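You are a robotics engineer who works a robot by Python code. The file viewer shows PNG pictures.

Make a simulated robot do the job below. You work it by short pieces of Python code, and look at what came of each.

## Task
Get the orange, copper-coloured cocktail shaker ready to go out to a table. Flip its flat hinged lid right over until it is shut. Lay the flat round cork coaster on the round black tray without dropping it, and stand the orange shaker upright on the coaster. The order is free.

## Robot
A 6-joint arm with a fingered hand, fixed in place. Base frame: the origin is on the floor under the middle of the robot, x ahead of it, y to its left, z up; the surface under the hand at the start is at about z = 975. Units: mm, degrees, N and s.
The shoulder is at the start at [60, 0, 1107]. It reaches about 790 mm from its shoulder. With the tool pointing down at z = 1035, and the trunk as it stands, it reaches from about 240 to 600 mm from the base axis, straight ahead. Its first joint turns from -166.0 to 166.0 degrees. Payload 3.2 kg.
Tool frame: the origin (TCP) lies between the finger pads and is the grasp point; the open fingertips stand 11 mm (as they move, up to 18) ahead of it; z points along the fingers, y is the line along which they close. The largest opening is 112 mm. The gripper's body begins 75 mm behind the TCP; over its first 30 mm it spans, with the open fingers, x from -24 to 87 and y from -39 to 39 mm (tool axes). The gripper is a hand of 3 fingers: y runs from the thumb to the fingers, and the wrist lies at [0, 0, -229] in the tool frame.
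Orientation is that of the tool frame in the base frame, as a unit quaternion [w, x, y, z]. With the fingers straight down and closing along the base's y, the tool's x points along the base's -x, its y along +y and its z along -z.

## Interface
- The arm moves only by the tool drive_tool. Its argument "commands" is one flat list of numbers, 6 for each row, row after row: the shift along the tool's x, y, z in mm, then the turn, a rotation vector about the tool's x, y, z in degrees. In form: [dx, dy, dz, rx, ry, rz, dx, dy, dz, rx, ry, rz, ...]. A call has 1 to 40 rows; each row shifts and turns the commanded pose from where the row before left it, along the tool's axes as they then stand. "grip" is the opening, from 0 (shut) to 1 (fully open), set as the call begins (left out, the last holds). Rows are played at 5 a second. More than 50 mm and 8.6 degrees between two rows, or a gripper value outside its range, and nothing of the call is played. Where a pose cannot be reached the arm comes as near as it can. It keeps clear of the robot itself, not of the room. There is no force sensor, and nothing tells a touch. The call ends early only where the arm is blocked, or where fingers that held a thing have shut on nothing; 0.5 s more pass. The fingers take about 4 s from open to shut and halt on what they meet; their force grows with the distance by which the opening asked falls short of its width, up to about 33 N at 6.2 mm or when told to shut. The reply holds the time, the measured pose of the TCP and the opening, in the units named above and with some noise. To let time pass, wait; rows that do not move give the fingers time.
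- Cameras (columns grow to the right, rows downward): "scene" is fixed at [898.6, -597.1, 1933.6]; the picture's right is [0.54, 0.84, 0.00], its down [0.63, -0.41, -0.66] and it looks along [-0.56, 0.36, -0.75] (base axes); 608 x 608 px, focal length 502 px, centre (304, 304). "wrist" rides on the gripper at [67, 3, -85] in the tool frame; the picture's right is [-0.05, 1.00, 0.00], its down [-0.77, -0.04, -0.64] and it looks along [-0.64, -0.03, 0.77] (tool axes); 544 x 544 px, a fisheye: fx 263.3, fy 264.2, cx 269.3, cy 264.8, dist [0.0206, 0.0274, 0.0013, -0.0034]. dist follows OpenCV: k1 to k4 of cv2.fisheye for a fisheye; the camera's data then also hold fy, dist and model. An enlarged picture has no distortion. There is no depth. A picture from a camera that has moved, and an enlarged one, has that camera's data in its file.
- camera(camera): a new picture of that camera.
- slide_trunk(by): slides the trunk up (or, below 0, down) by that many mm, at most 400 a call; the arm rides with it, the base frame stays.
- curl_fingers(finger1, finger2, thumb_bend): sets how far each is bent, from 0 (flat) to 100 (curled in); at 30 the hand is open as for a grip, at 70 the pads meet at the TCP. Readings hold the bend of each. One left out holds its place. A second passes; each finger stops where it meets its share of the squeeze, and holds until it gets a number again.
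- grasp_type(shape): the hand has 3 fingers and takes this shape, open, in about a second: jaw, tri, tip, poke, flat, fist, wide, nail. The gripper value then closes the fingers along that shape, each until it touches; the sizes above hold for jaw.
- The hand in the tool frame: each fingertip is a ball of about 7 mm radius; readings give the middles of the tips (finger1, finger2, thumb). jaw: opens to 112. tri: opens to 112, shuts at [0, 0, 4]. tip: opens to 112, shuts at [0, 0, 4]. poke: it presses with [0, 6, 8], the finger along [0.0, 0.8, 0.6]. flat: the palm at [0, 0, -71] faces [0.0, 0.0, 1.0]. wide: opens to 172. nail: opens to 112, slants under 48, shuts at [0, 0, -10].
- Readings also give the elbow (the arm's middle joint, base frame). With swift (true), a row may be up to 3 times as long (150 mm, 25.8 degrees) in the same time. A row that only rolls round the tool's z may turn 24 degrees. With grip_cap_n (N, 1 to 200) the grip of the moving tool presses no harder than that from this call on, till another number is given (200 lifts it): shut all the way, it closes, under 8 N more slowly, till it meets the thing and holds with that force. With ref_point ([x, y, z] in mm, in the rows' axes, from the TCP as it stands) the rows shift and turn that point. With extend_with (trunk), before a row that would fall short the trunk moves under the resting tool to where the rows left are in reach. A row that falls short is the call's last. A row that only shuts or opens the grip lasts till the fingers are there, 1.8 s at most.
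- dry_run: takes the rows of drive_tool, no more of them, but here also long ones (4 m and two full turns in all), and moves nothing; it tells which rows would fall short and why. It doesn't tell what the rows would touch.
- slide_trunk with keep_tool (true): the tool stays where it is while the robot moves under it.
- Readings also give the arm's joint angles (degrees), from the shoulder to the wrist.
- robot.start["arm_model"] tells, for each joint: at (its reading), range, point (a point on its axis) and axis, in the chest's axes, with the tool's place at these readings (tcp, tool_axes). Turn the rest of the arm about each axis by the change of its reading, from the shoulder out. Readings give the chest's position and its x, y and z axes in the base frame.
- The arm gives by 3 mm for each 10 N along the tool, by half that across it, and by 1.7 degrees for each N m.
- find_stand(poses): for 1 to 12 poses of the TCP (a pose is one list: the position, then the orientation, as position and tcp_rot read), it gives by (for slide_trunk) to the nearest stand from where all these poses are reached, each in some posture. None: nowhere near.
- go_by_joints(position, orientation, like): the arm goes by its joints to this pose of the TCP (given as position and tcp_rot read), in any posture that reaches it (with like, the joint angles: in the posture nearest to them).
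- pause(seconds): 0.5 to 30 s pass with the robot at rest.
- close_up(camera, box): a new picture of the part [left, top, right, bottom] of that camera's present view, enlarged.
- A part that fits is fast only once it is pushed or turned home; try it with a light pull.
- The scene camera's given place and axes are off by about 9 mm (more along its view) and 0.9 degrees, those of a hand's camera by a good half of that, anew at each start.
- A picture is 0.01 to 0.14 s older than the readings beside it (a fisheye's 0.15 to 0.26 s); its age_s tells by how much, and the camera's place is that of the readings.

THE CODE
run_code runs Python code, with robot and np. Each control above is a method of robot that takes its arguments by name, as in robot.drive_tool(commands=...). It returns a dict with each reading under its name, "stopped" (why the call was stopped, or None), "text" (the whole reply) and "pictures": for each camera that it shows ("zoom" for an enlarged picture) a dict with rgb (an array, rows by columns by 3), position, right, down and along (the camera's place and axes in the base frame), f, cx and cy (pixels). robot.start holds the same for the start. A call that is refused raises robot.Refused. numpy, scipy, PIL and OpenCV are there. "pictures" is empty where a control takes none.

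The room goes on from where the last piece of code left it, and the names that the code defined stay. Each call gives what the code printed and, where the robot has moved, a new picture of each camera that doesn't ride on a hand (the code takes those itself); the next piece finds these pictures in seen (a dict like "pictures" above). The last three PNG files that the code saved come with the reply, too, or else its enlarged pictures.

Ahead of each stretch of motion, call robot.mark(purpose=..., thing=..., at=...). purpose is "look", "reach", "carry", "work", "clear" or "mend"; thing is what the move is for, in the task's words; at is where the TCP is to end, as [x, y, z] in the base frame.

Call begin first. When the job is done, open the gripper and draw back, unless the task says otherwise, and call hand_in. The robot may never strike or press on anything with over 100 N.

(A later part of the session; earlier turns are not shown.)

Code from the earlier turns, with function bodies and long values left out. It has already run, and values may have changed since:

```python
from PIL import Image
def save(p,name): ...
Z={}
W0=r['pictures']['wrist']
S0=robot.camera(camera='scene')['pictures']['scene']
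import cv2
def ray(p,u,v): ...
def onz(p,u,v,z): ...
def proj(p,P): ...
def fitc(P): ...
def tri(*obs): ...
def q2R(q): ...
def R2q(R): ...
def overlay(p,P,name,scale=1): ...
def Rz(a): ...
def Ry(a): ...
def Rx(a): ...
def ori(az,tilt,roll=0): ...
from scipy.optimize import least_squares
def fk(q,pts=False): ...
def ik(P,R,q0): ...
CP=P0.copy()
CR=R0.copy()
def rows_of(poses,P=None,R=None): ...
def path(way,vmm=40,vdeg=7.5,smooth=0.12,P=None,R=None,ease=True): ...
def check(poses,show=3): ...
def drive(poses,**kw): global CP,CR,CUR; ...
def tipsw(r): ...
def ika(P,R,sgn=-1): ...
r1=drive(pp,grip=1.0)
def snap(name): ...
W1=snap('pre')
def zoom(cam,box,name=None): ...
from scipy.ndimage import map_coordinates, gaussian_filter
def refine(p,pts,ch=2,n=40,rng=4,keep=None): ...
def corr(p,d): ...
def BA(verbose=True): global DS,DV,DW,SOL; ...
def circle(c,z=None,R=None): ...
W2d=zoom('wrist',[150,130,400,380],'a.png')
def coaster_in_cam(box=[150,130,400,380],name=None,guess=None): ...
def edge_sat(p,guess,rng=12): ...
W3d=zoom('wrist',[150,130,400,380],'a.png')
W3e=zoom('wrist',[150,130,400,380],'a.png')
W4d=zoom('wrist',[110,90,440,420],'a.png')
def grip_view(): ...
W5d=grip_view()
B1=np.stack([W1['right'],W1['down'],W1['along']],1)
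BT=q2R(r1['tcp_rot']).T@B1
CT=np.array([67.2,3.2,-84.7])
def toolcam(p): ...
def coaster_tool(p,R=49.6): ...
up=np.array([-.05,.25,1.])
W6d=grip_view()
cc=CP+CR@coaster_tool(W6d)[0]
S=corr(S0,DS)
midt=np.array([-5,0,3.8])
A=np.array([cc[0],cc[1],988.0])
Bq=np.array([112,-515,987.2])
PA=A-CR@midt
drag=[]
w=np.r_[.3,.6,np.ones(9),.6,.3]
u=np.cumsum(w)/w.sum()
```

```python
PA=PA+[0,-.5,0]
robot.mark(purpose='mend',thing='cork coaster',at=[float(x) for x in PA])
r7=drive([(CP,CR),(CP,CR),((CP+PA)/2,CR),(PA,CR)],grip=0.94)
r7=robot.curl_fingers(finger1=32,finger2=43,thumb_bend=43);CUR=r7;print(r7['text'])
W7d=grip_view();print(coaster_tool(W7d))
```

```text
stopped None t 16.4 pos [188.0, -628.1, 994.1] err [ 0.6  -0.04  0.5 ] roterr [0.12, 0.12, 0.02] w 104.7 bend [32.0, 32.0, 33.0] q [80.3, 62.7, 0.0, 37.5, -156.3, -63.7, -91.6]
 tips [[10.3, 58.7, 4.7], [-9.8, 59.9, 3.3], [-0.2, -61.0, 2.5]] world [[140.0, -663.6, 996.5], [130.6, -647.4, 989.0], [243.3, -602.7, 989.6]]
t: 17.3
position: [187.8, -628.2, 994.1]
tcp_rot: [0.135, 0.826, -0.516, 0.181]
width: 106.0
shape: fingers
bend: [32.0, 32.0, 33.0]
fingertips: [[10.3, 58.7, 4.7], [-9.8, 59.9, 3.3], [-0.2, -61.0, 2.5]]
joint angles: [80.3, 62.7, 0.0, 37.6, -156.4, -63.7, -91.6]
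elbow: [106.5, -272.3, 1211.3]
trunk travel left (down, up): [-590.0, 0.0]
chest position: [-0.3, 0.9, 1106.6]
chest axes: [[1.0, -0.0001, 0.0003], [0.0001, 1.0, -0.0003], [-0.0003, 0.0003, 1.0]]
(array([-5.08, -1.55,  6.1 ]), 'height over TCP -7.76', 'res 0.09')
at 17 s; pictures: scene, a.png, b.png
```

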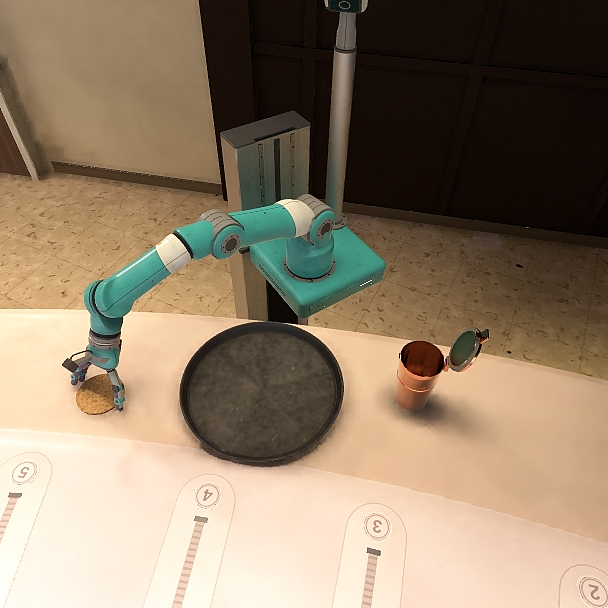

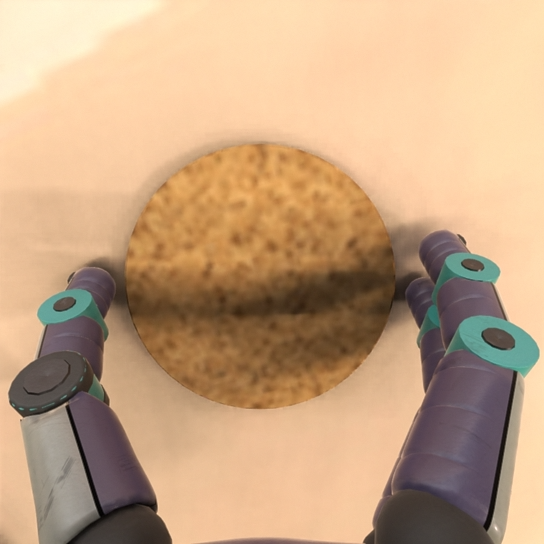

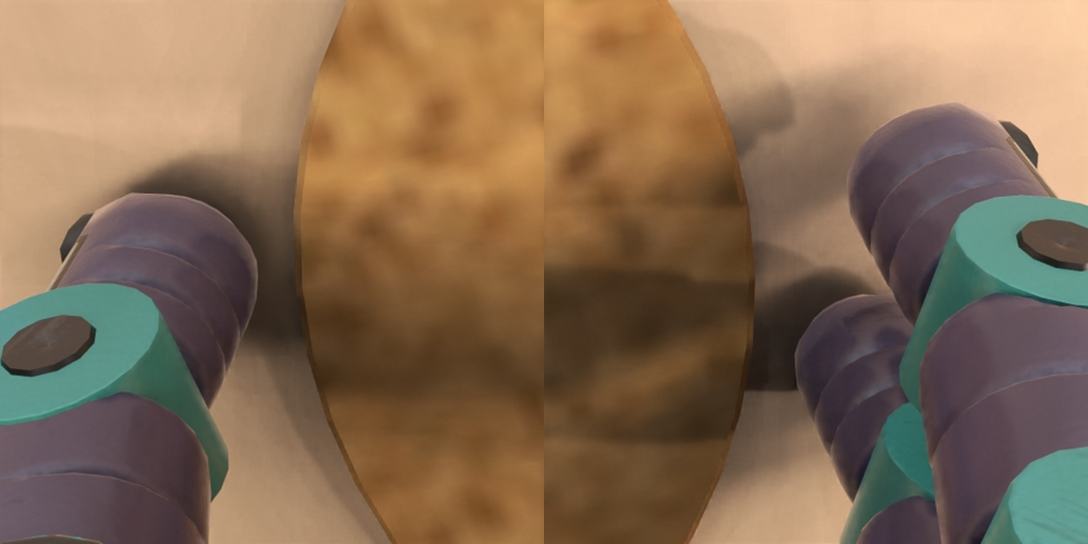

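```python
r8=drive([(CP+[0,0,.3],CR)]*3,grip=0.74,grip_cap_n=16)
W8d=grip_view();print(coaster_tool(W8d))
Z['hand8']=zoom('scene',[50,335,150,435],'c.png')
```

```text
stopped None t 18.6 pos [188.6, -626.9, 995.5] err [1.2  1.16 1.6 ] roterr [0.16, 0.2, 0.13] w 93.6 bend [38.0, 36.0, 38.0] q [80.3, 62.5, 0.0, 37.6, -156.4, -63.8, -91.5]
 tips [[10.1, 50.5, 5.6], [-9.2, 54.2, 4.0], [0.2, -52.6, 3.2]] world [[148.0, -659.0, 996.7], [136.7, -644.4, 989.7], [236.7, -605.8, 990.9]]
(array([-5.85, -0.12,  7.5 ]), 'height over TCP -9.30', 'res 0.11')
at 19 s; pictures: scene, a.png, b.png, c.png
```

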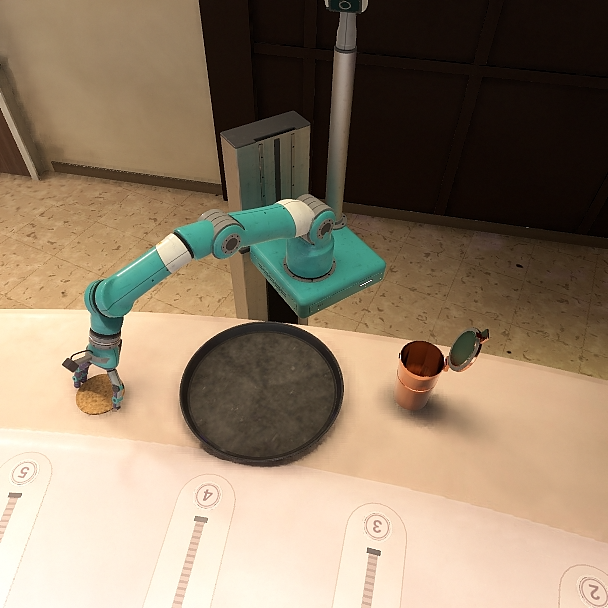

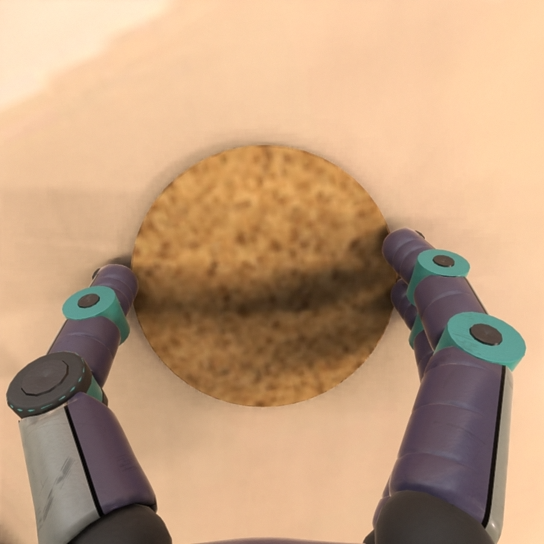

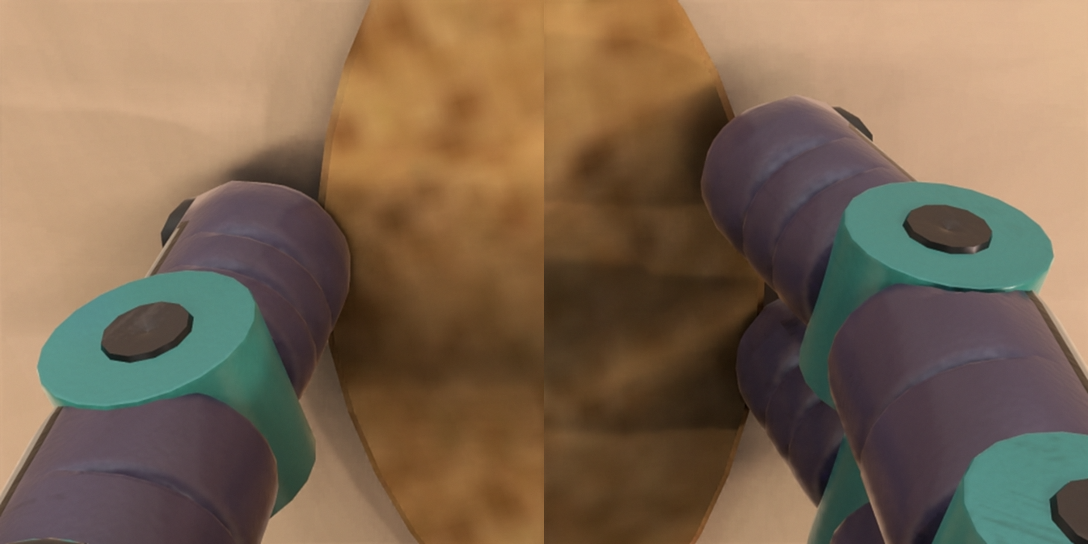

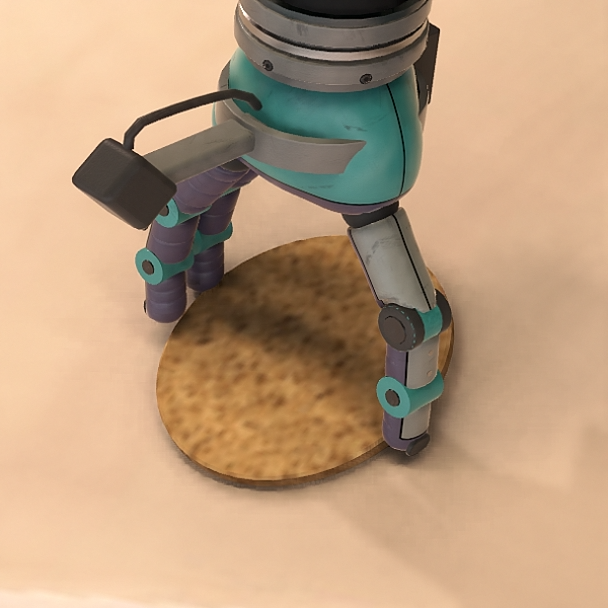

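```python
robot.mark(purpose='work',thing='cork coaster',at=[float(x) for x in drag[-1][0]])
r9=robot.curl_fingers(finger1=31);CUR=r9;print(r9['bend'],r9['fingertips'])
r9=drive(drag)
print(coaster_tool(grip_view()))
Z['hand9']=zoom('scene',[80,295,200,415],'c.png')
```

```text
[31.0, 36.0, 36.0] [[9.8, 60.7, 4.5], [-9.2, 54.2, 4.0], [-0.3, -54.2, 3.4]]
stopped None t 22.8 pos [115.5, -519.6, 993.2] err [ 1.31 -0.11  2.2 ] roterr [0.12, 0.19, 0.01] w 100.0 bend [31.0, 35.0, 35.0] q [84.1, 54.5, 0.0, 49.4, -152.9, -90.7, -83.2]
 tips [[9.8, 60.7, 4.5], [-9.8, 54.9, 3.8], [0.6, -52.6, 4.2]] world [[65.2, -555.0, 988.6], [61.9, -534.9, 989.3], [163.1, -497.1, 989.1]]
(array([-3.94,  0.93,  5.79]), 'height over TCP -5.79', 'res 0.31')
at 23 s; pictures: scene, a.png, b.png, c.png
```

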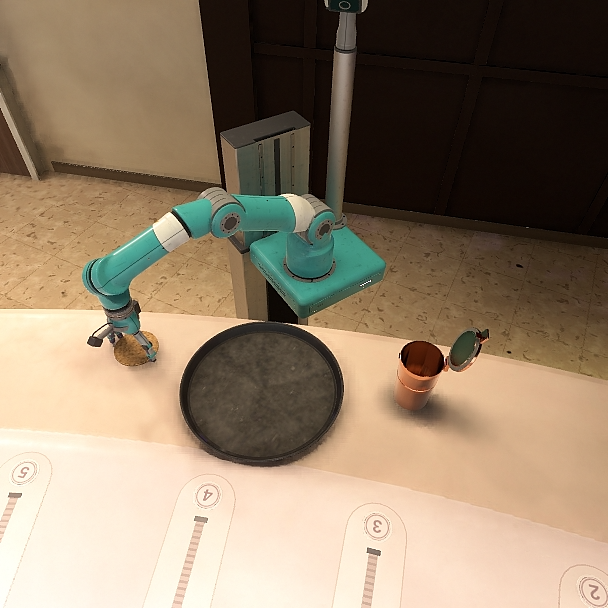

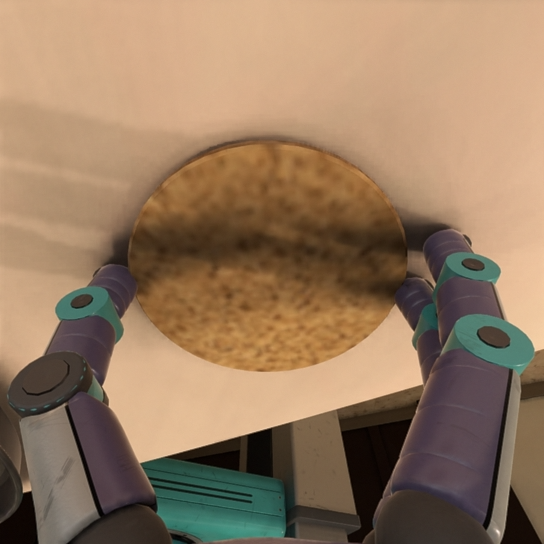

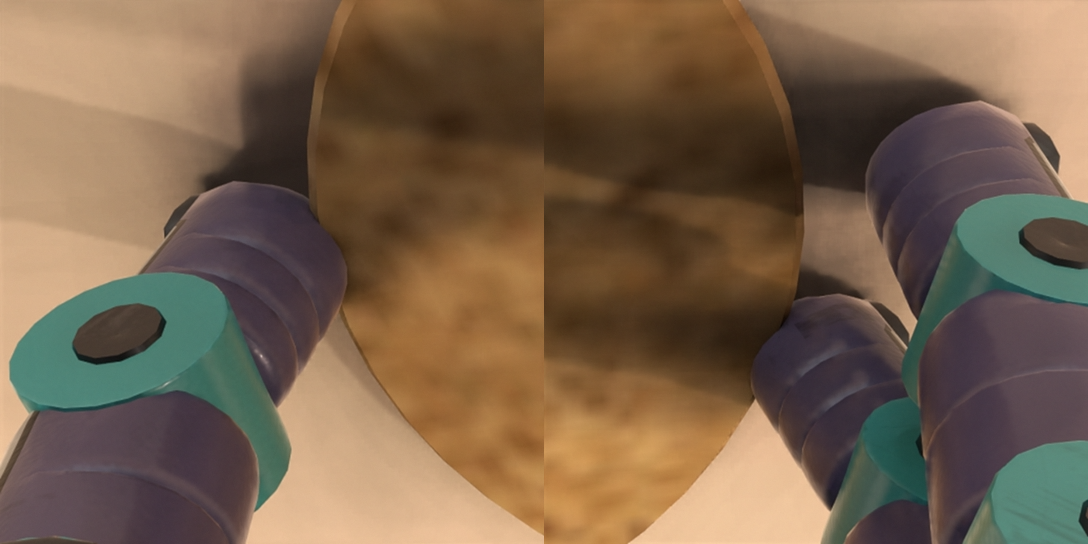

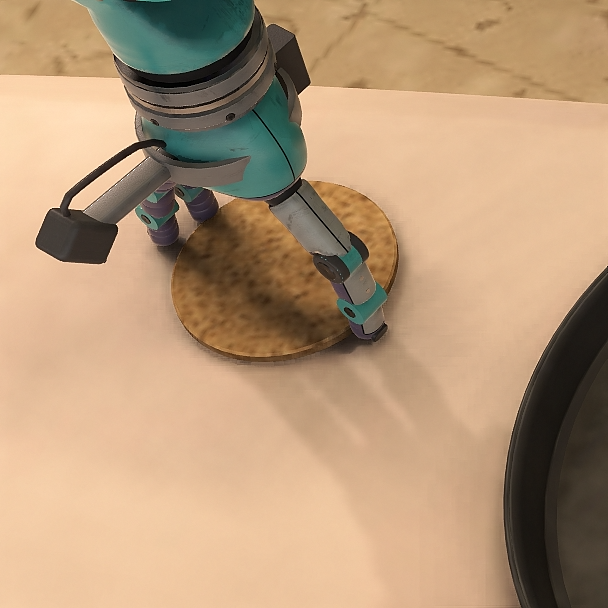

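```python
def coaster_full(p,R=49.8,T=5.):
    a=gaussian_filter(p['rgb'].astype(float),(.7,.7,0));s=(a[...,0]-a[...,2])/(a[...,0]+a[...,2]+1)
    m=((s>.29)&(a[...,0]>45)).astype(np.uint8);m=cv2.morphologyEx(m,cv2.MORPH_OPEN,np.ones((5,5)))
    cs=cv2.findContours(m,cv2.RETR_EXTERNAL,cv2.CHAIN_APPROX_NONE)[0]
    c=max([k for k in cs if cv2.pointPolygonTest(k,(270,200),False)>0] or cs,key=cv2.contourArea)[:,0][::5].astype(float)
    q=toolcam(p);d=q['along']+np.outer((c[:,0]-q['cx'])/q['f'],q['right'])+np.outer((c[:,1]-q['cy'])/q['f'],q['down'])
    def f(x):
        n=Rx(x[3])@Ry(x[4])@np.array([0,0,-1.]);o=[]
        for h in (0.5,T-.5):
            C=x[:3]-n*h;t=((C-q['position'])@n)/(d@n);o.append(np.linalg.norm(q['position']+d*t[:,None]-C,axis=1)-R)
        return np.minimum(*o)
    s=least_squares(f,[-4,0,5.,0,0],loss='cauchy',f_scale=.2)
    return s.x,'res %.2f'%np.median(np.abs(s.fun))
print(coaster_full(zoom('wrist',[110,90,440,420])), coaster_full(W8d))
robot.mark(purpose='reach',thing='cork coaster',at=[float(x) for x in CP])
r10=drive([(CP+[0,0,.5],CR)]*3,grip=0.74,grip_cap_n=16)
print(coaster_full(grip_view()))
```

```text
(array([-4.88,  0.81,  6.64, -0.04, -0.61]), 'res 0.13') (array([ -6.05,  -0.09,   7.83,   2.5 , -26.3 ]), 'res 0.09')
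stopped None t 23.8 pos [114.6, -518.6, 994.2] err [0.41 0.89 2.7 ] roterr [-0.29, 0.18, 0.01] w 97.2 bend [36.0, 36.0, 36.0] q [83.9, 54.1, 0.0, 49.9, -153.5, -90.3, -83.1]
 tips [[9.8, 54.6, 6.1], [-10.2, 52.9, 5.0], [0.3, -52.1, 4.3]] world [[69.8, -551.4, 988.4], [62.6, -532.6, 989.4], [161.5, -496.1, 989.6]]
(array([-4.48,  0.68,  7.42,  0.35, -0.19]), 'res 0.14')
at 24 s; pictures: scene, a.png, b.png
```

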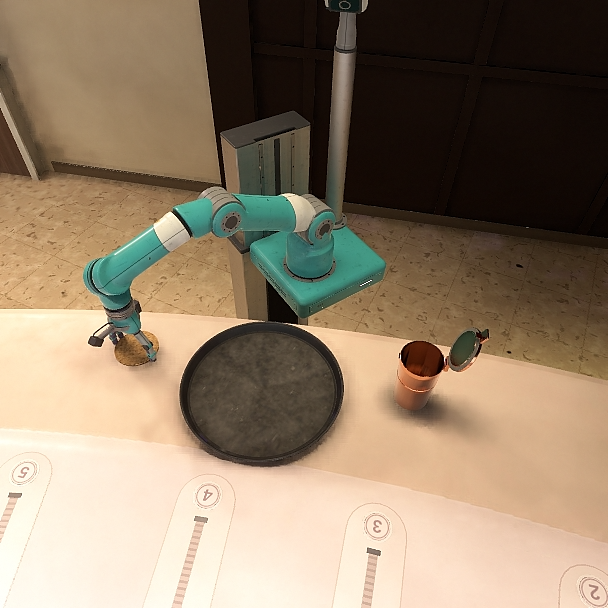

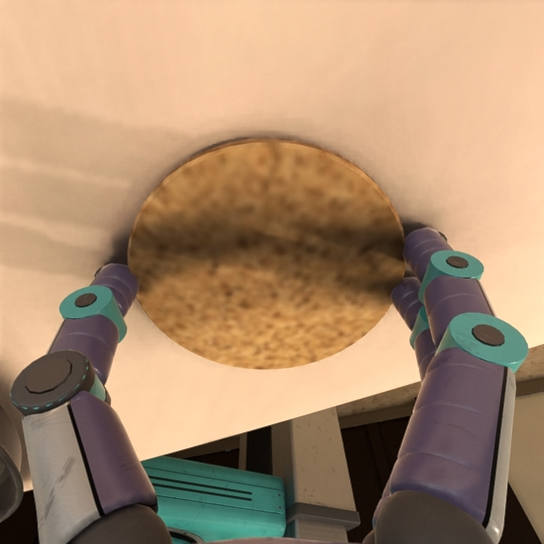

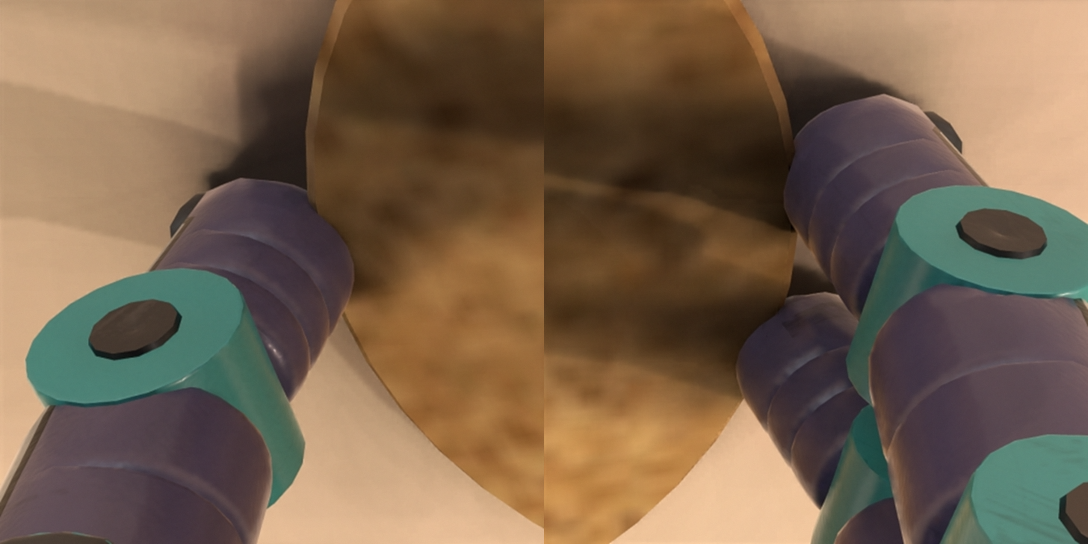

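```python
robot.mark(purpose='carry',thing='cork coaster',at=[float(x) for x in CP+[0,0,8]])
r11=drive([(CP,CR)]*2,grip=0.74,grip_cap_n=5)
print(coaster_full(zoom('wrist',[110,90,440,420])))
r11=drive([(CP+[0,0,z],CR) for z in (2,5,8,8,8)])
print(coaster_full(grip_view()))
Z['hand11']=zoom('scene',[80,295,200,415],'c.png')
```

```text
stopped None t 24.5 pos [115.0, -518.2, 993.3] err [0.81 1.29 1.8 ] roterr [-0.35, 0.08, 0.01] w 95.9 bend [36.0, 36.0, 37.0] q [83.8, 54.1, 0.0, 50.0, -153.7, -90.2, -83.1]
 tips [[9.8, 54.6, 6.1], [-9.1, 54.3, 3.9], [-0.1, -53.9, 4.0]] world [[70.2, -551.0, 987.6], [62.2, -533.8, 989.7], [163.4, -494.5, 989.0]]
(array([-4.58,  0.54,  7.02,  0.61, -0.4 ]), 'res 0.14')
stopped None t 26.0 pos [115.3, -519.0, 998.5] err [ 1.11  0.49 -1.  ] roterr [-0.1, 0.06, 0.01] w 85.1 bend [39.0, 42.0, 41.0] q [84.0, 54.0, 0.0, 48.9, -152.6, -92.1, -82.5]
 tips [[10.4, 50.2, 6.1], [-10.0, 45.9, 4.8], [0.9, -45.3, 4.9]] world [[74.7, -550.4, 992.5], [69.7, -530.1, 993.8], [156.4, -500.0, 993.5]]
(array([-4.54,  0.03, 13.46,  0.08, -0.38]), 'res 0.14')
at 26 s; pictures: scene, a.png, b.png, c.png
```

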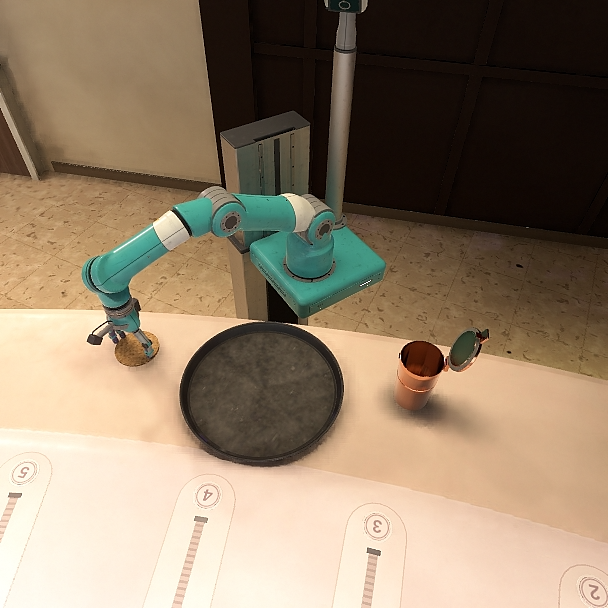

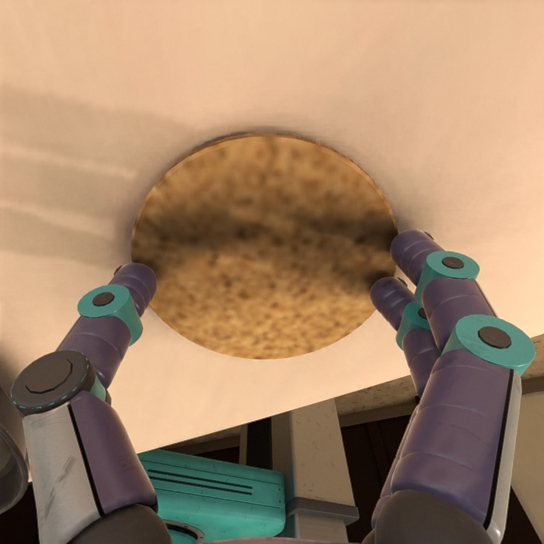

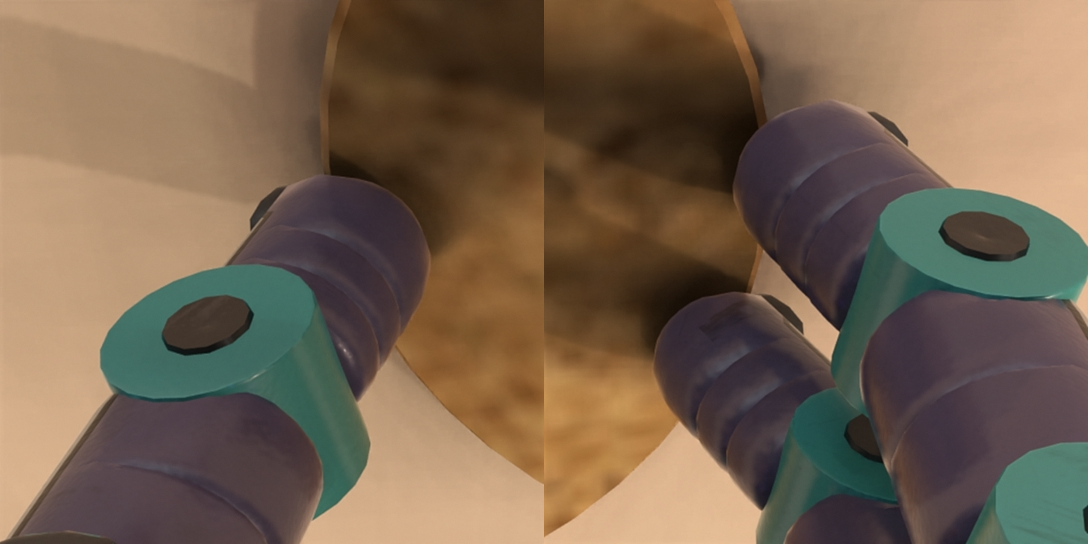

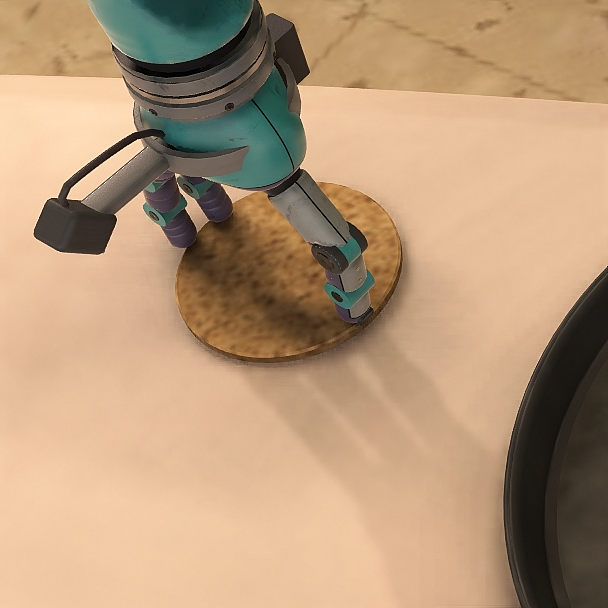

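```python
W11=snap('w11');
We=zoom('wrist',[150,270,400,420],'b.png')
Z['edge']=zoom('scene',[100,265,200,365])
a=Z['edge']['rgb'][:,:,2].astype(float);E=[]
for u in list(range(150,600,40)):
    col=gaussian_filter(a[:,u-2:u+3].mean(1),1);v=250+np.argmax(np.gradient(col)[250:340]);E.append(onz(corr(Z['edge'],DS),u,v,981))
E=np.array(E);print(E)
cf=coaster_full(zoom('wrist',[110,90,440,420]));print(cf,CP+CR@cf[0][:3])
S=corr(S0,DS);EE=np.array([onz(S,u,v,981) for u,v in [(0,309),(75,310),(150,313),(230,318),(330,329)]])
overlay(corr(W11,DW),np.r_[E,EE],'a.png',2)
overlay(corr(W0,DW),np.r_[E,EE],'c.png',3);Image.open('c.png').crop((150,0,1200,700)).save('c.png')
```

```text
[[   3.88 -504.73  981.  ]
 [  13.95 -491.92  981.  ]
 [  22.02 -478.36  981.  ]
 [  15.61 -459.01  981.  ]
 [  25.25 -445.91  981.  ]
 [  34.9  -432.82  981.  ]
 [  44.54 -419.74  981.  ]
 [  54.67 -406.87  981.  ]
 [  64.3  -393.81  981.  ]
 [  74.41 -380.97  981.  ]
 [  84.5  -368.14  981.  ]
 [  94.11 -355.1   981.  ]]
(array([-4.5 ,  0.06, 13.39,  0.12, -0.32]), 'res 0.14') [ 112.16 -515.48  986.11]
at 26 s; pictures: b.png, a.png, c.png
```

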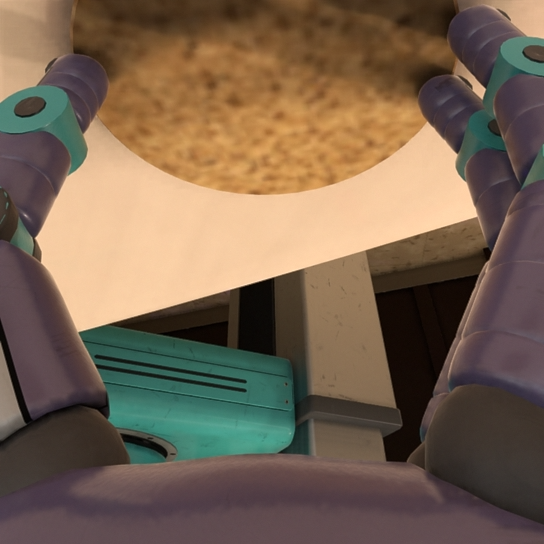

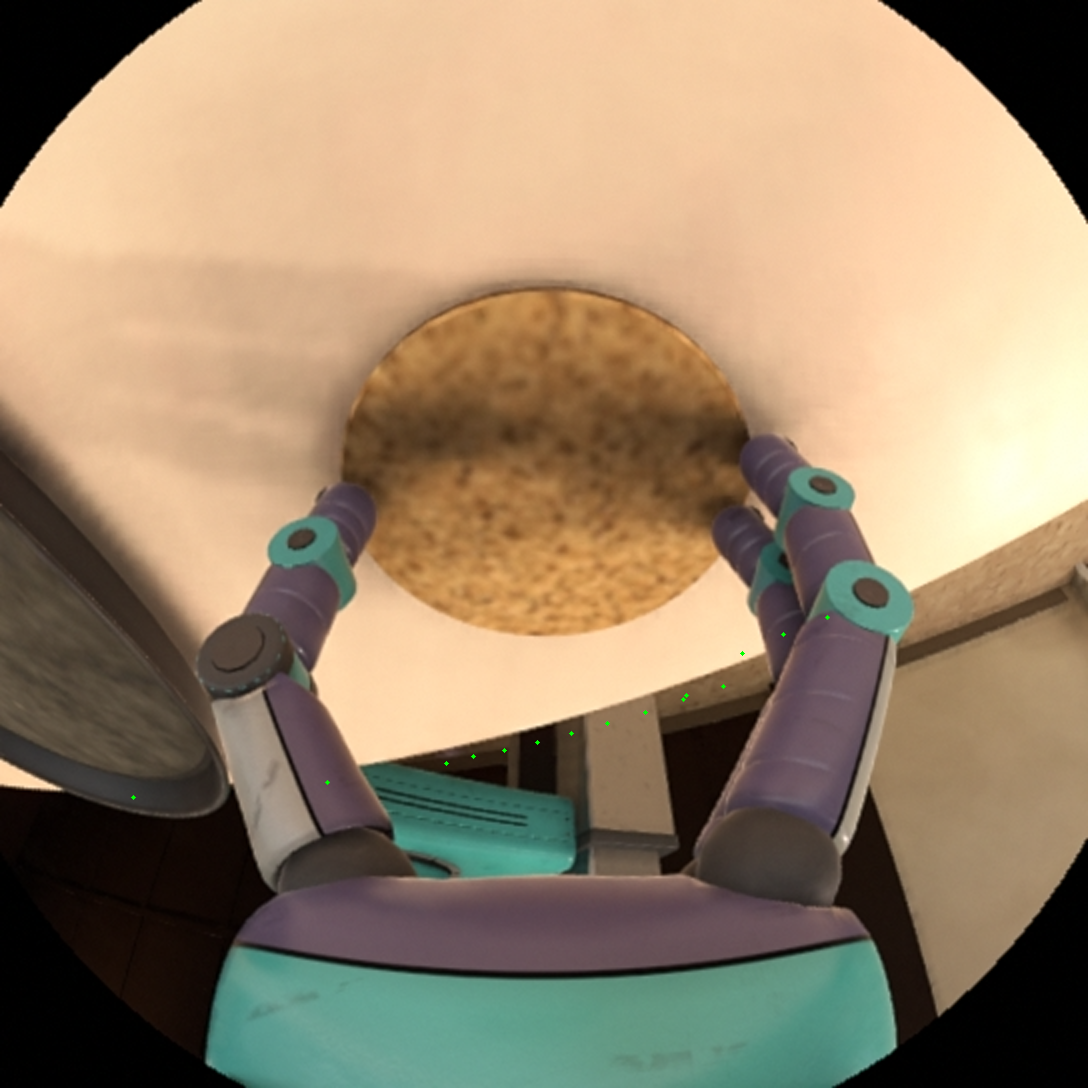

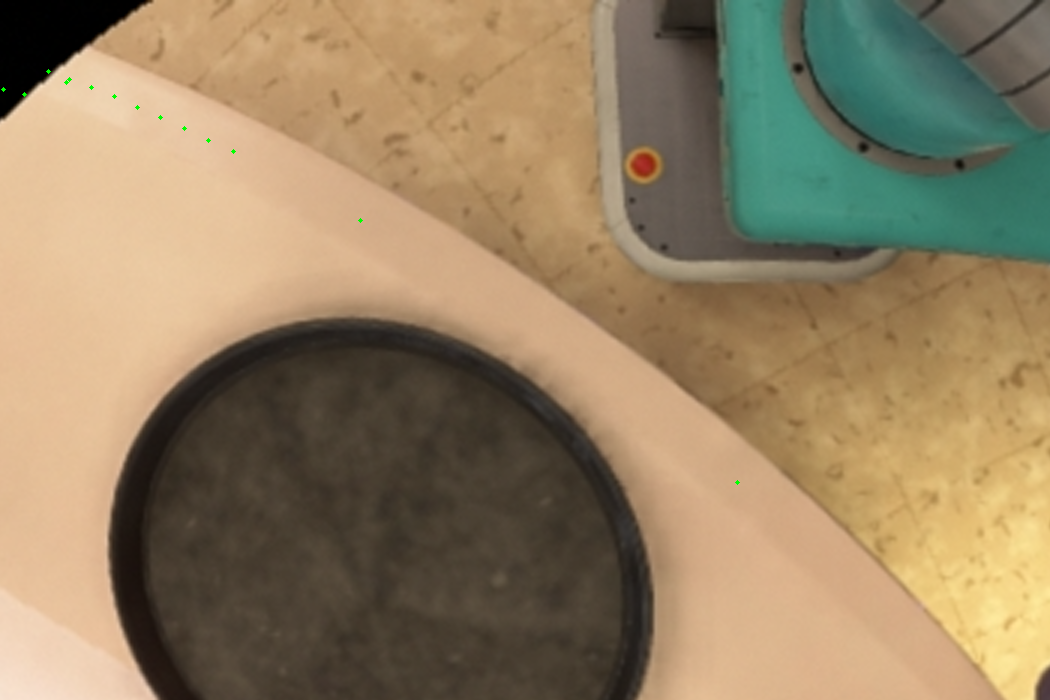

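```python
E0=np.array([25.25,-445.9,0]);tE=np.array([0.598,0.8015,0]);nE=np.array([-0.8015,0.598,0]) # nE outward
def line(p,uvs,name):
    for u,v in uvs:
        o,d=ray(p,u,v);X=onz(p,u,v,981)
        print(name,'t %.0f n@981 %.1f  slope dn/dz %.2f'%((X-E0)@tE,(X-E0)@nE,-(d@nE)/d[2]))
line(S,[(0,309),(75,310),(150,313),(230,318),(330,329),(500,357)],'scene')
line(corr(We,DW),[(85,330),(170,306),(260,281),(370,249),(470,218)],'w11')
line(corr(W0,DW),[((u+150)/3,v/3) for u,v in [(95,48),(200,92),(300,140),(400,196),(550,290),(700,400),(900,585)]],'w0')
line(corr(W0,DW),[((u+150)/3,v/3) for u,v in [(60,93),(130,128),(300,220),(400,280),(720,505),(900,660)]],'w0 band')
line(corr(W1,DW),[(u/2,v/2) for u,v in [(640,873),(690,855),(885,737),(980,665),(1080,567)]],'w1')
for p,nm in ((W0,'a.png'),):
    im=p['rgb'][0:330,60:460].astype(float);im=np.clip((im-[185,145,105])*3.5,0,255).astype(np.uint8)
    Image.fromarray(im).resize((1200,990),Image.BICUBIC).save(nm)
p=zoom('scene',[0,240,240,480]);im=np.clip((p['rgb'].astype(float)-np.median(p['rgb'][190:300,0:180],axis=(0,1)))*5+128,0,255).astype(np.uint8);Image.fromarray(im).save('b.png')
p=zoom('wrist',[60,200,540,440],'c.png')
```

```text
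scene t -369 n@981 -15.5  slope dn/dz 0.81
scene t -187 n@981 -5.7  slope dn/dz 0.82
scene t -2 n@981 -2.2  slope dn/dz 0.83
scene t 196 n@981 -4.2  slope dn/dz 0.83
scene t 440 n@981 -21.4  slope dn/dz 0.81
scene t 835 n@981 -76.7  slope dn/dz 0.75
w11 t 155 n@981 -13.6  slope dn/dz 1.53
w11 t 103 n@981 -12.5  slope dn/dz 1.54
w11 t 56 n@981 -11.2  slope dn/dz 1.56
w11 t 6 n@981 -10.8  slope dn/dz 1.56
w11 t -33 n@981 -11.6  slope dn/dz 1.55
w0 t 10 n@981 19.9  slope dn/dz -0.11
w0 t 83 n@981 19.5  slope dn/dz -0.11
w0 t 147 n@981 18.5  slope dn/dz -0.11
w0 t 209 n@981 15.8  slope dn/dz -0.12
w0 t 301 n@981 11.3  slope dn/dz -0.13
w0 t 397 n@981 4.7  slope dn/dz -0.14
w0 t 558 n@981 -13.8  slope dn/dz -0.19
w0 band t -2 n@981 -9.4  slope dn/dz -0.18
w0 band t 50 n@981 -12.3  slope dn/dz -0.18
w0 band t 166 n@981 -18.5  slope dn/dz -0.20
w0 band t 230 n@981 -22.4  slope dn/dz -0.21
w0 band t 441 n@981 -37.8  slope dn/dz -0.24
w0 band t 595 n@981 -52.1  slope dn/dz -0.28
w1 t 45 n@981 -6.2  slope dn/dz 1.15
w1 t 17 n@981 -2.6  slope dn/dz 1.17
w1 t -100 n@981 -6.8  slope dn/dz 1.15
w1 t -164 n@981 -7.9  slope dn/dz 1.15
w1 t -246 n@981 -14.3  slope dn/dz 1.11
at 26 s; pictures: a.png, b.png, c.png
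```

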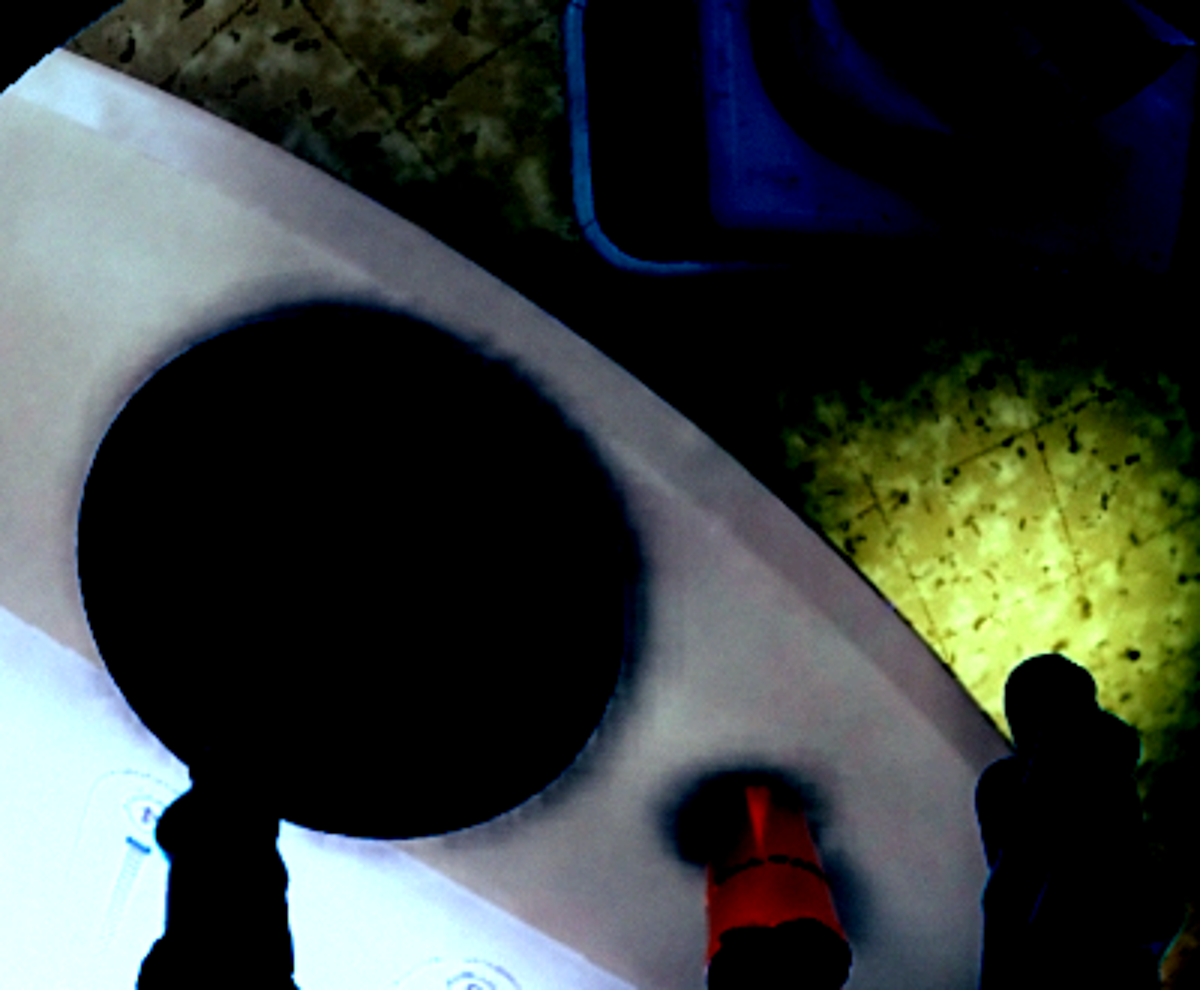

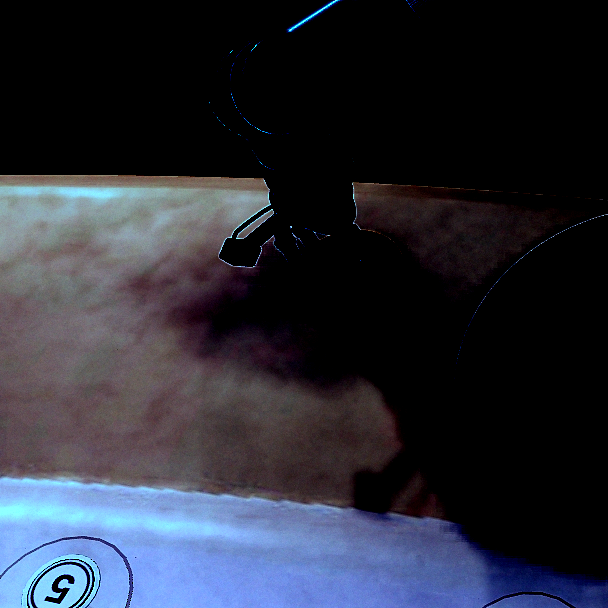

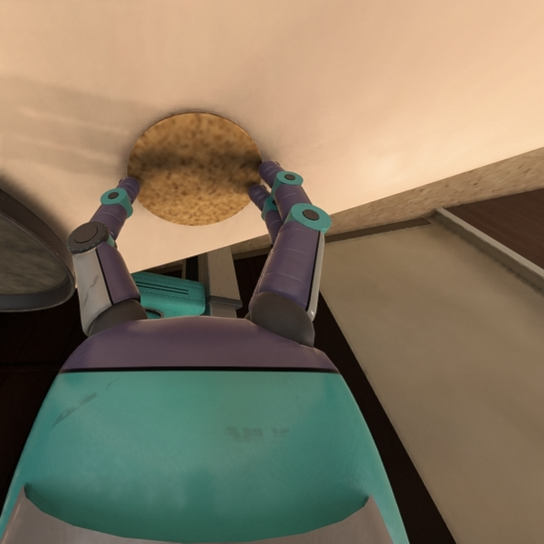

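```python
def EP(n,t,z): return E0+nE*n+tE*t+np.array([0,0,z])
def side(az,pitch):
    # tool z along az, pitched down; fingers (y) below
    z=Rz(az)@np.array([np.cos(np.radians(pitch)),0,-np.sin(np.radians(pitch))]);x=Rz(az)@np.array([0,-1.,0]);return np.stack([x,np.cross(z,x),z],1)
AZ=np.degrees(np.arctan2(-nE[1],-nE[0]));print(AZ)
az0=np.degrees(np.arctan2(CR[1,0],CR[0,0]))+90;print(az0,np.abs(side(az0,90)-CR).max())
c0=np.array([112.2,-515.5,0]);c1=EP(-28,0,0)
azs=az0+(AZ-az0)*np.cumsum(np.r_[.5,np.ones(7),.6,.3])/8.4
zs=[1000.5,1000.5,1000,997,994,993.3]
fr=np.cumsum(np.r_[.3,.7,np.ones(5),.7,.4,.2]);fr/=fr[-1]
sl=[]
for i in range(16):
    a=azs[min(i,9)]
    xy=CP*[1,1,0]+(c0-CP*[1,1,0])*min(1,(i+1)/3) if i<6 else c0+(c1-c0)*fr[i-6]
    sl.append((xy+[0,0,zs[min(i,5)]],side(a,90)))
check(sl,4)
q=ik(*sl[-1],CUR['joint angles'])[0]
for P,R in [(EP(0,0,1030),side(AZ,65)),(EP(35,0,1015),side(AZ,35)),(EP(50,0,995),side(AZ,10)),(EP(12,0,985),side(AZ,0)),(EP(12,0,985),side(AZ,10)),(EP(0,0,1060),side(AZ,15)),([200,-400,1070],side(-10,18)),([335,-335,1020],side(10,20)),([315,-337,1005],side(10,45)),([305,-339,1000],side(10,65))]:
    q,e=ik(np.array(P),R,q);print(P,q,round(e,1),robot.find_stand(poses=[[float(x) for x in P]+R2q(R)])['text'])
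```

```text
-36.72665849547572
26.000000000000014 2.220446049250313e-16
0 [ 113.53 -518.16 1000.5 ] [  84.14   53.58    0.     49.31 -152.57  -92.09  -78.99] 0.0
4 [ 112.2 -515.5  994. ] [  84.25   52.93    0.     52.03 -153.65  -89.41  -50.31] 0.0
8 [  94.53 -501.02  993.3 ] [  86.09   48.49    0.     60.9  -155.84  -83.75  -27.46] 0.0
12 [  59.18 -472.06  993.3 ] [  90.14   41.54    0.     74.23 -158.73  -75.77  -32.16] 0.0
15 [  47.69 -462.64  993.3 ] [  91.57   39.64    0.     77.79 -159.44  -73.7   -34.29] 0.0
every row is in reach
fingertips at the last pose, as now bent (base frame): [[2.0, -439.0, 987.0], [18.0, -426.0, 988.0], [85.0, -488.0, 988.0]]
[  25.25 -445.9  1030.  ] [ 106.19   27.54    0.     95.84 -133.43  -60.24  -71.4 ] 0.0 by: 0.0
[  -2.8  -424.97 1015.  ] [ 124.32   33.79    0.    108.79  -91.3   -72.44 -116.2 ] 0.0 by: 0.0
[ -14.83 -416.    995.  ] [ 132.32   51.21    0.    107.11  -68.29  -99.55 -127.65] 0.0 by: 0.0
[  15.63 -438.72  985.  ] [ 127.11   59.64    0.    104.11  -54.99 -109.65 -128.39] 0.0 by: 0.0
[  15.63 -438.72  985.  ] [ 126.58   52.75    0.    107.05  -64.02  -96.62 -130.18] 0.0 by: 0.0
[  25.25 -445.9  1060.  ] [ 124.1    37.63    0.    109.3   -69.3   -90.71 -118.97] 0.0 by: 0.0
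[200, -400, 1070] [ 101.65   33.35    0.    111.41  -74.91  -91.04 -116.6 ] 0.0 by: 0.0
[335, -335, 1020] [  80.38   40.63    0.    109.7   -75.27  -86.65 -123.56] 0.0 by: 0.0
[315, -337, 1005] [  75.33   30.84    0.    108.45 -103.13  -64.46 -109.98] 0.0 by: 0.0
[305, -339, 1000] [  67.18   27.36    0.    103.67 -131.47  -56.36  -84.7 ] 0.0 by: 0.0
at 26 s; pictures: scene
```

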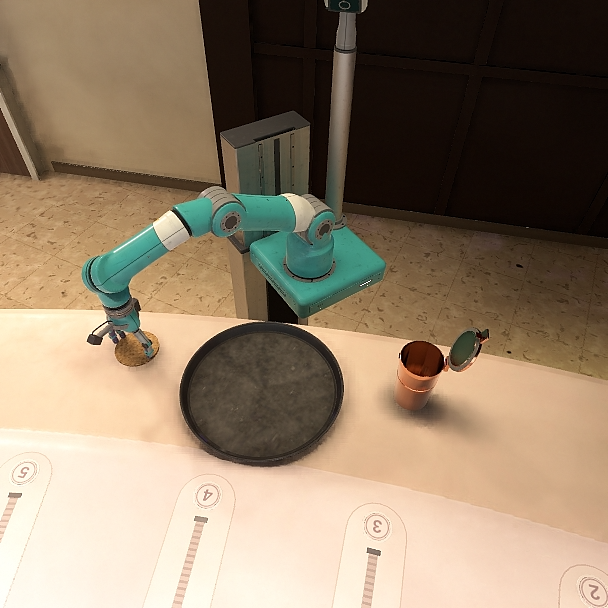

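```python
c1=EP(-45,0,0)
fr=np.cumsum(np.r_[.3,.7,np.ones(4),.7,.3]);fr/=fr[-1]
sl=[]
for i in range(14):
    a=azs[min(i,9)]
    xy=CP*[1,1,0]+(c0-CP*[1,1,0])*min(1,(i+1)/3) if i<6 else c0+(c1-c0)*fr[i-6]
    sl.append((xy+[0,0,zs[min(i,5)]],side(a,90)))
robot.mark(purpose='work',thing='cork coaster',at=[float(x) for x in sl[-1][0]])
r12=drive(sl,grip=0.885,grip_cap_n=12)
import time
W12=snap('w12');p=zoom('wrist',[110,90,440,420],'a.png');cf=coaster_full(p);print(cf)
Image.fromarray(W12['rgb']).resize((1088,1088),Image.BICUBIC).save('b.png')
Z['hand12']=zoom('scene',[90,275,190,375],'c.png')
```

```text
stopped None t 29.1 pos [60.9, -471.5, 991.9] err [-0.42  1.31 -1.4 ] roterr [0.1, 0.05, -0.06] w 98.5 bend [35.0, 35.0, 35.0] q [89.9, 41.6, 0.0, 74.5, -158.8, -75.2, -32.2]
 tips [[9.5, 55.6, 5.3], [-9.6, 56.2, 4.0], [0.2, -57.7, 2.3]] world [[10.6, -445.9, 986.5], [21.6, -430.2, 987.8], [107.1, -506.1, 989.7]]
(array([19.56, -5.27,  5.4 ,  0.16, -0.13]), 'res 0.06')
at 29 s; pictures: scene, a.png, b.png, c.png
```

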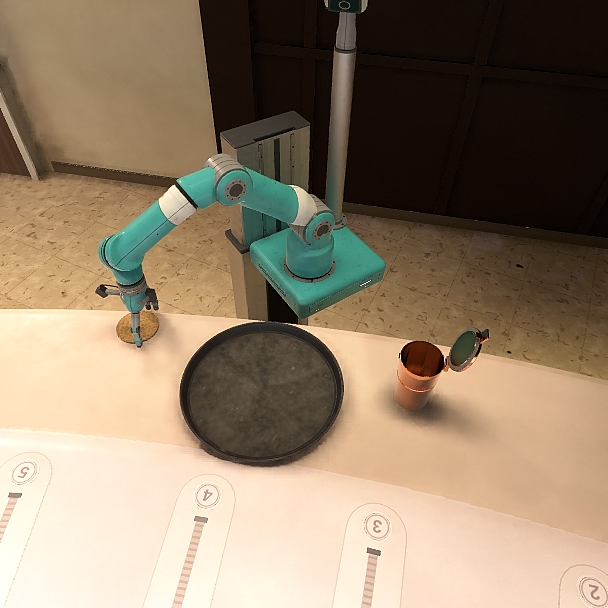

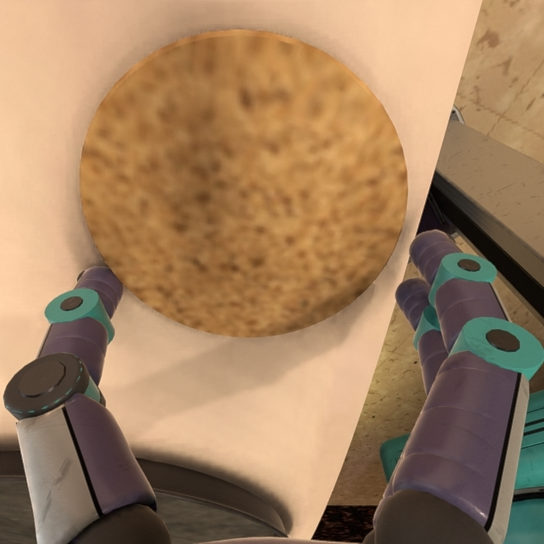

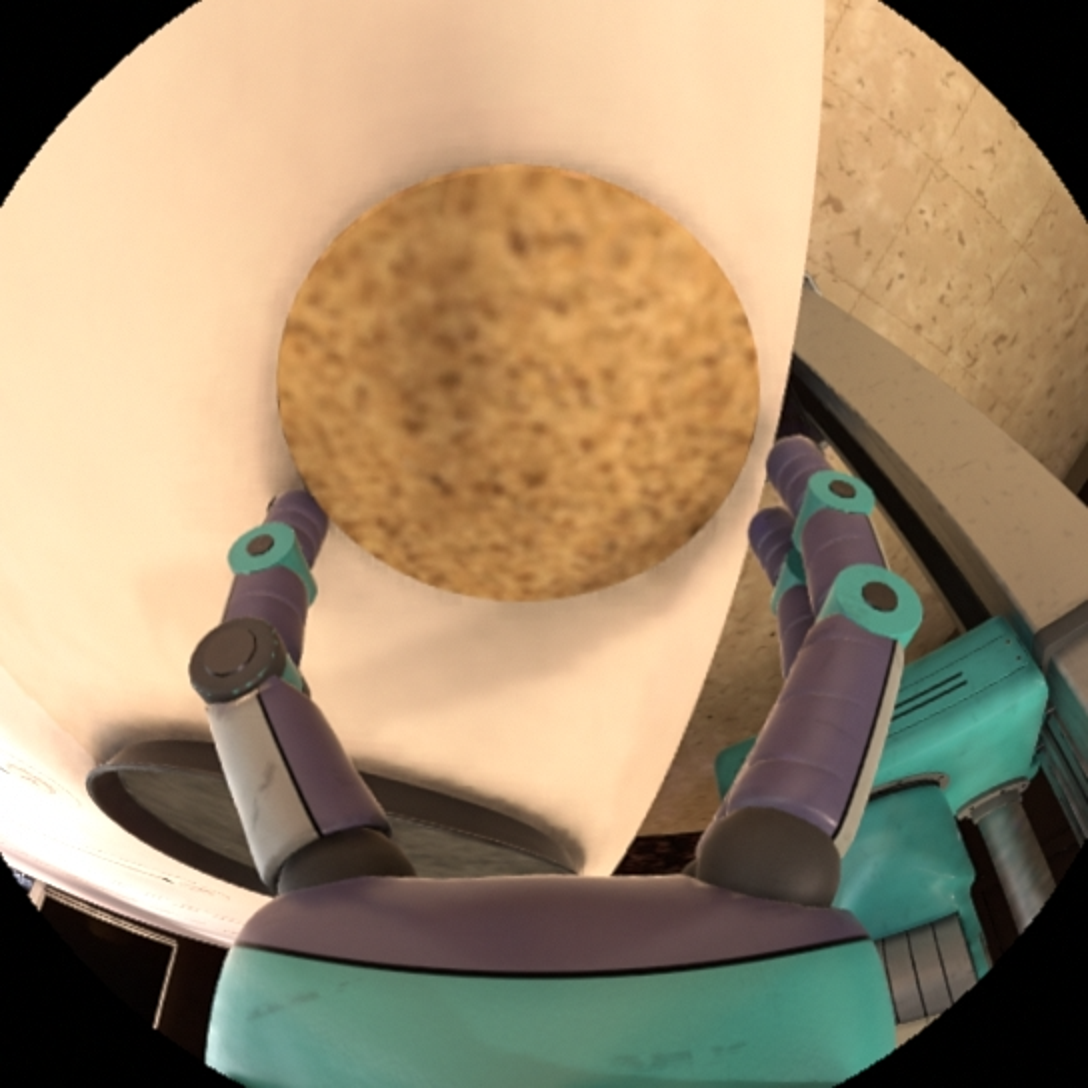

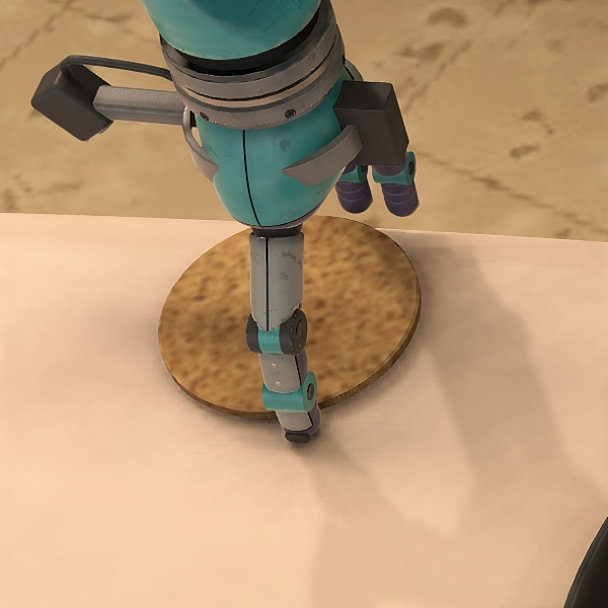

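```python
p=zoom('wrist',[110,90,440,420]);cf=coaster_full(p);print(cf)
pc=corr(p,DW)
line(pc,[(482,2),(460,85),(436,168),(380,340),(350,435),(320,522)],'w12')
def nt(P): P=np.array(P);return np.round([(P-E0)@nE,(P-E0)@tE,P[2]],1)
Pm=np.array(CUR['position']);Pcam=p['position']-CR@CT
print(nt(CP),nt(Pm),nt(Pcam),nt((Pm+Pcam+CP)/3+CR@cf[0][:3]))
q=corr(Z['hand12'],DS);line(q,[(100,215),(200,220),(450,231)],'scene')
print(nt(np.r_[fitc([onz(q,u,v,986) for u,v in [(158,325),(180,270),(230,234),(320,216),(390,238),(419,290),(400,350),(345,394),(240,409),(185,380)]])[0],986]))
im=gaussian_filter(W12['rgb'].astype(float),(1,1,0));im=np.clip((im-np.median(im[20:70,300:400],axis=(0,1)))*7+128,0,255).astype(np.uint8)
q=corr(W12,DW);q['rgb']=im;overlay(q,np.array([EP(-12,t,981) for t in range(-120,200,20)]),'a.png',2)
im=gaussian_filter(Z['hand12']['rgb'].astype(float),(1,1,0));im=np.clip((im-np.median(im[230:300,0:100],axis=(0,1)))*5+128,0,255).astype(np.uint8)
q=corr(Z['hand12'],DS);q['rgb']=im;overlay(q,np.array([EP(-12,t,981) for t in range(-120,200,20)]),'b.png',1)
```

```text
(array([19.54, -5.26,  5.37,  0.09, -0.08]), 'res 0.07')
w12 t -71 n@981 7.0  slope dn/dz 0.50
w12 t -55 n@981 7.5  slope dn/dz 0.51
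w12 t -35 n@981 7.6  slope dn/dz 0.51
w12 t 40 n@981 5.1  slope dn/dz 0.48
w12 t 125 n@981 2.9  slope dn/dz 0.46
w12 t 291 n@981 -3.9  slope dn/dz 0.39
[-45.   -0.  993.3] [-43.9   0.8 991.9] [-44.3   0.2 991.3] [-49.7 -19.2 986.8]
scene t -110 n@981 -1.4  slope dn/dz 0.83
scene t -69 n@981 -1.1  slope dn/dz 0.83
scene t 32 n@981 0.3  slope dn/dz 0.83
[-48.5 -18.4 986. ]
at 29 s; pictures: a.png, b.png
```

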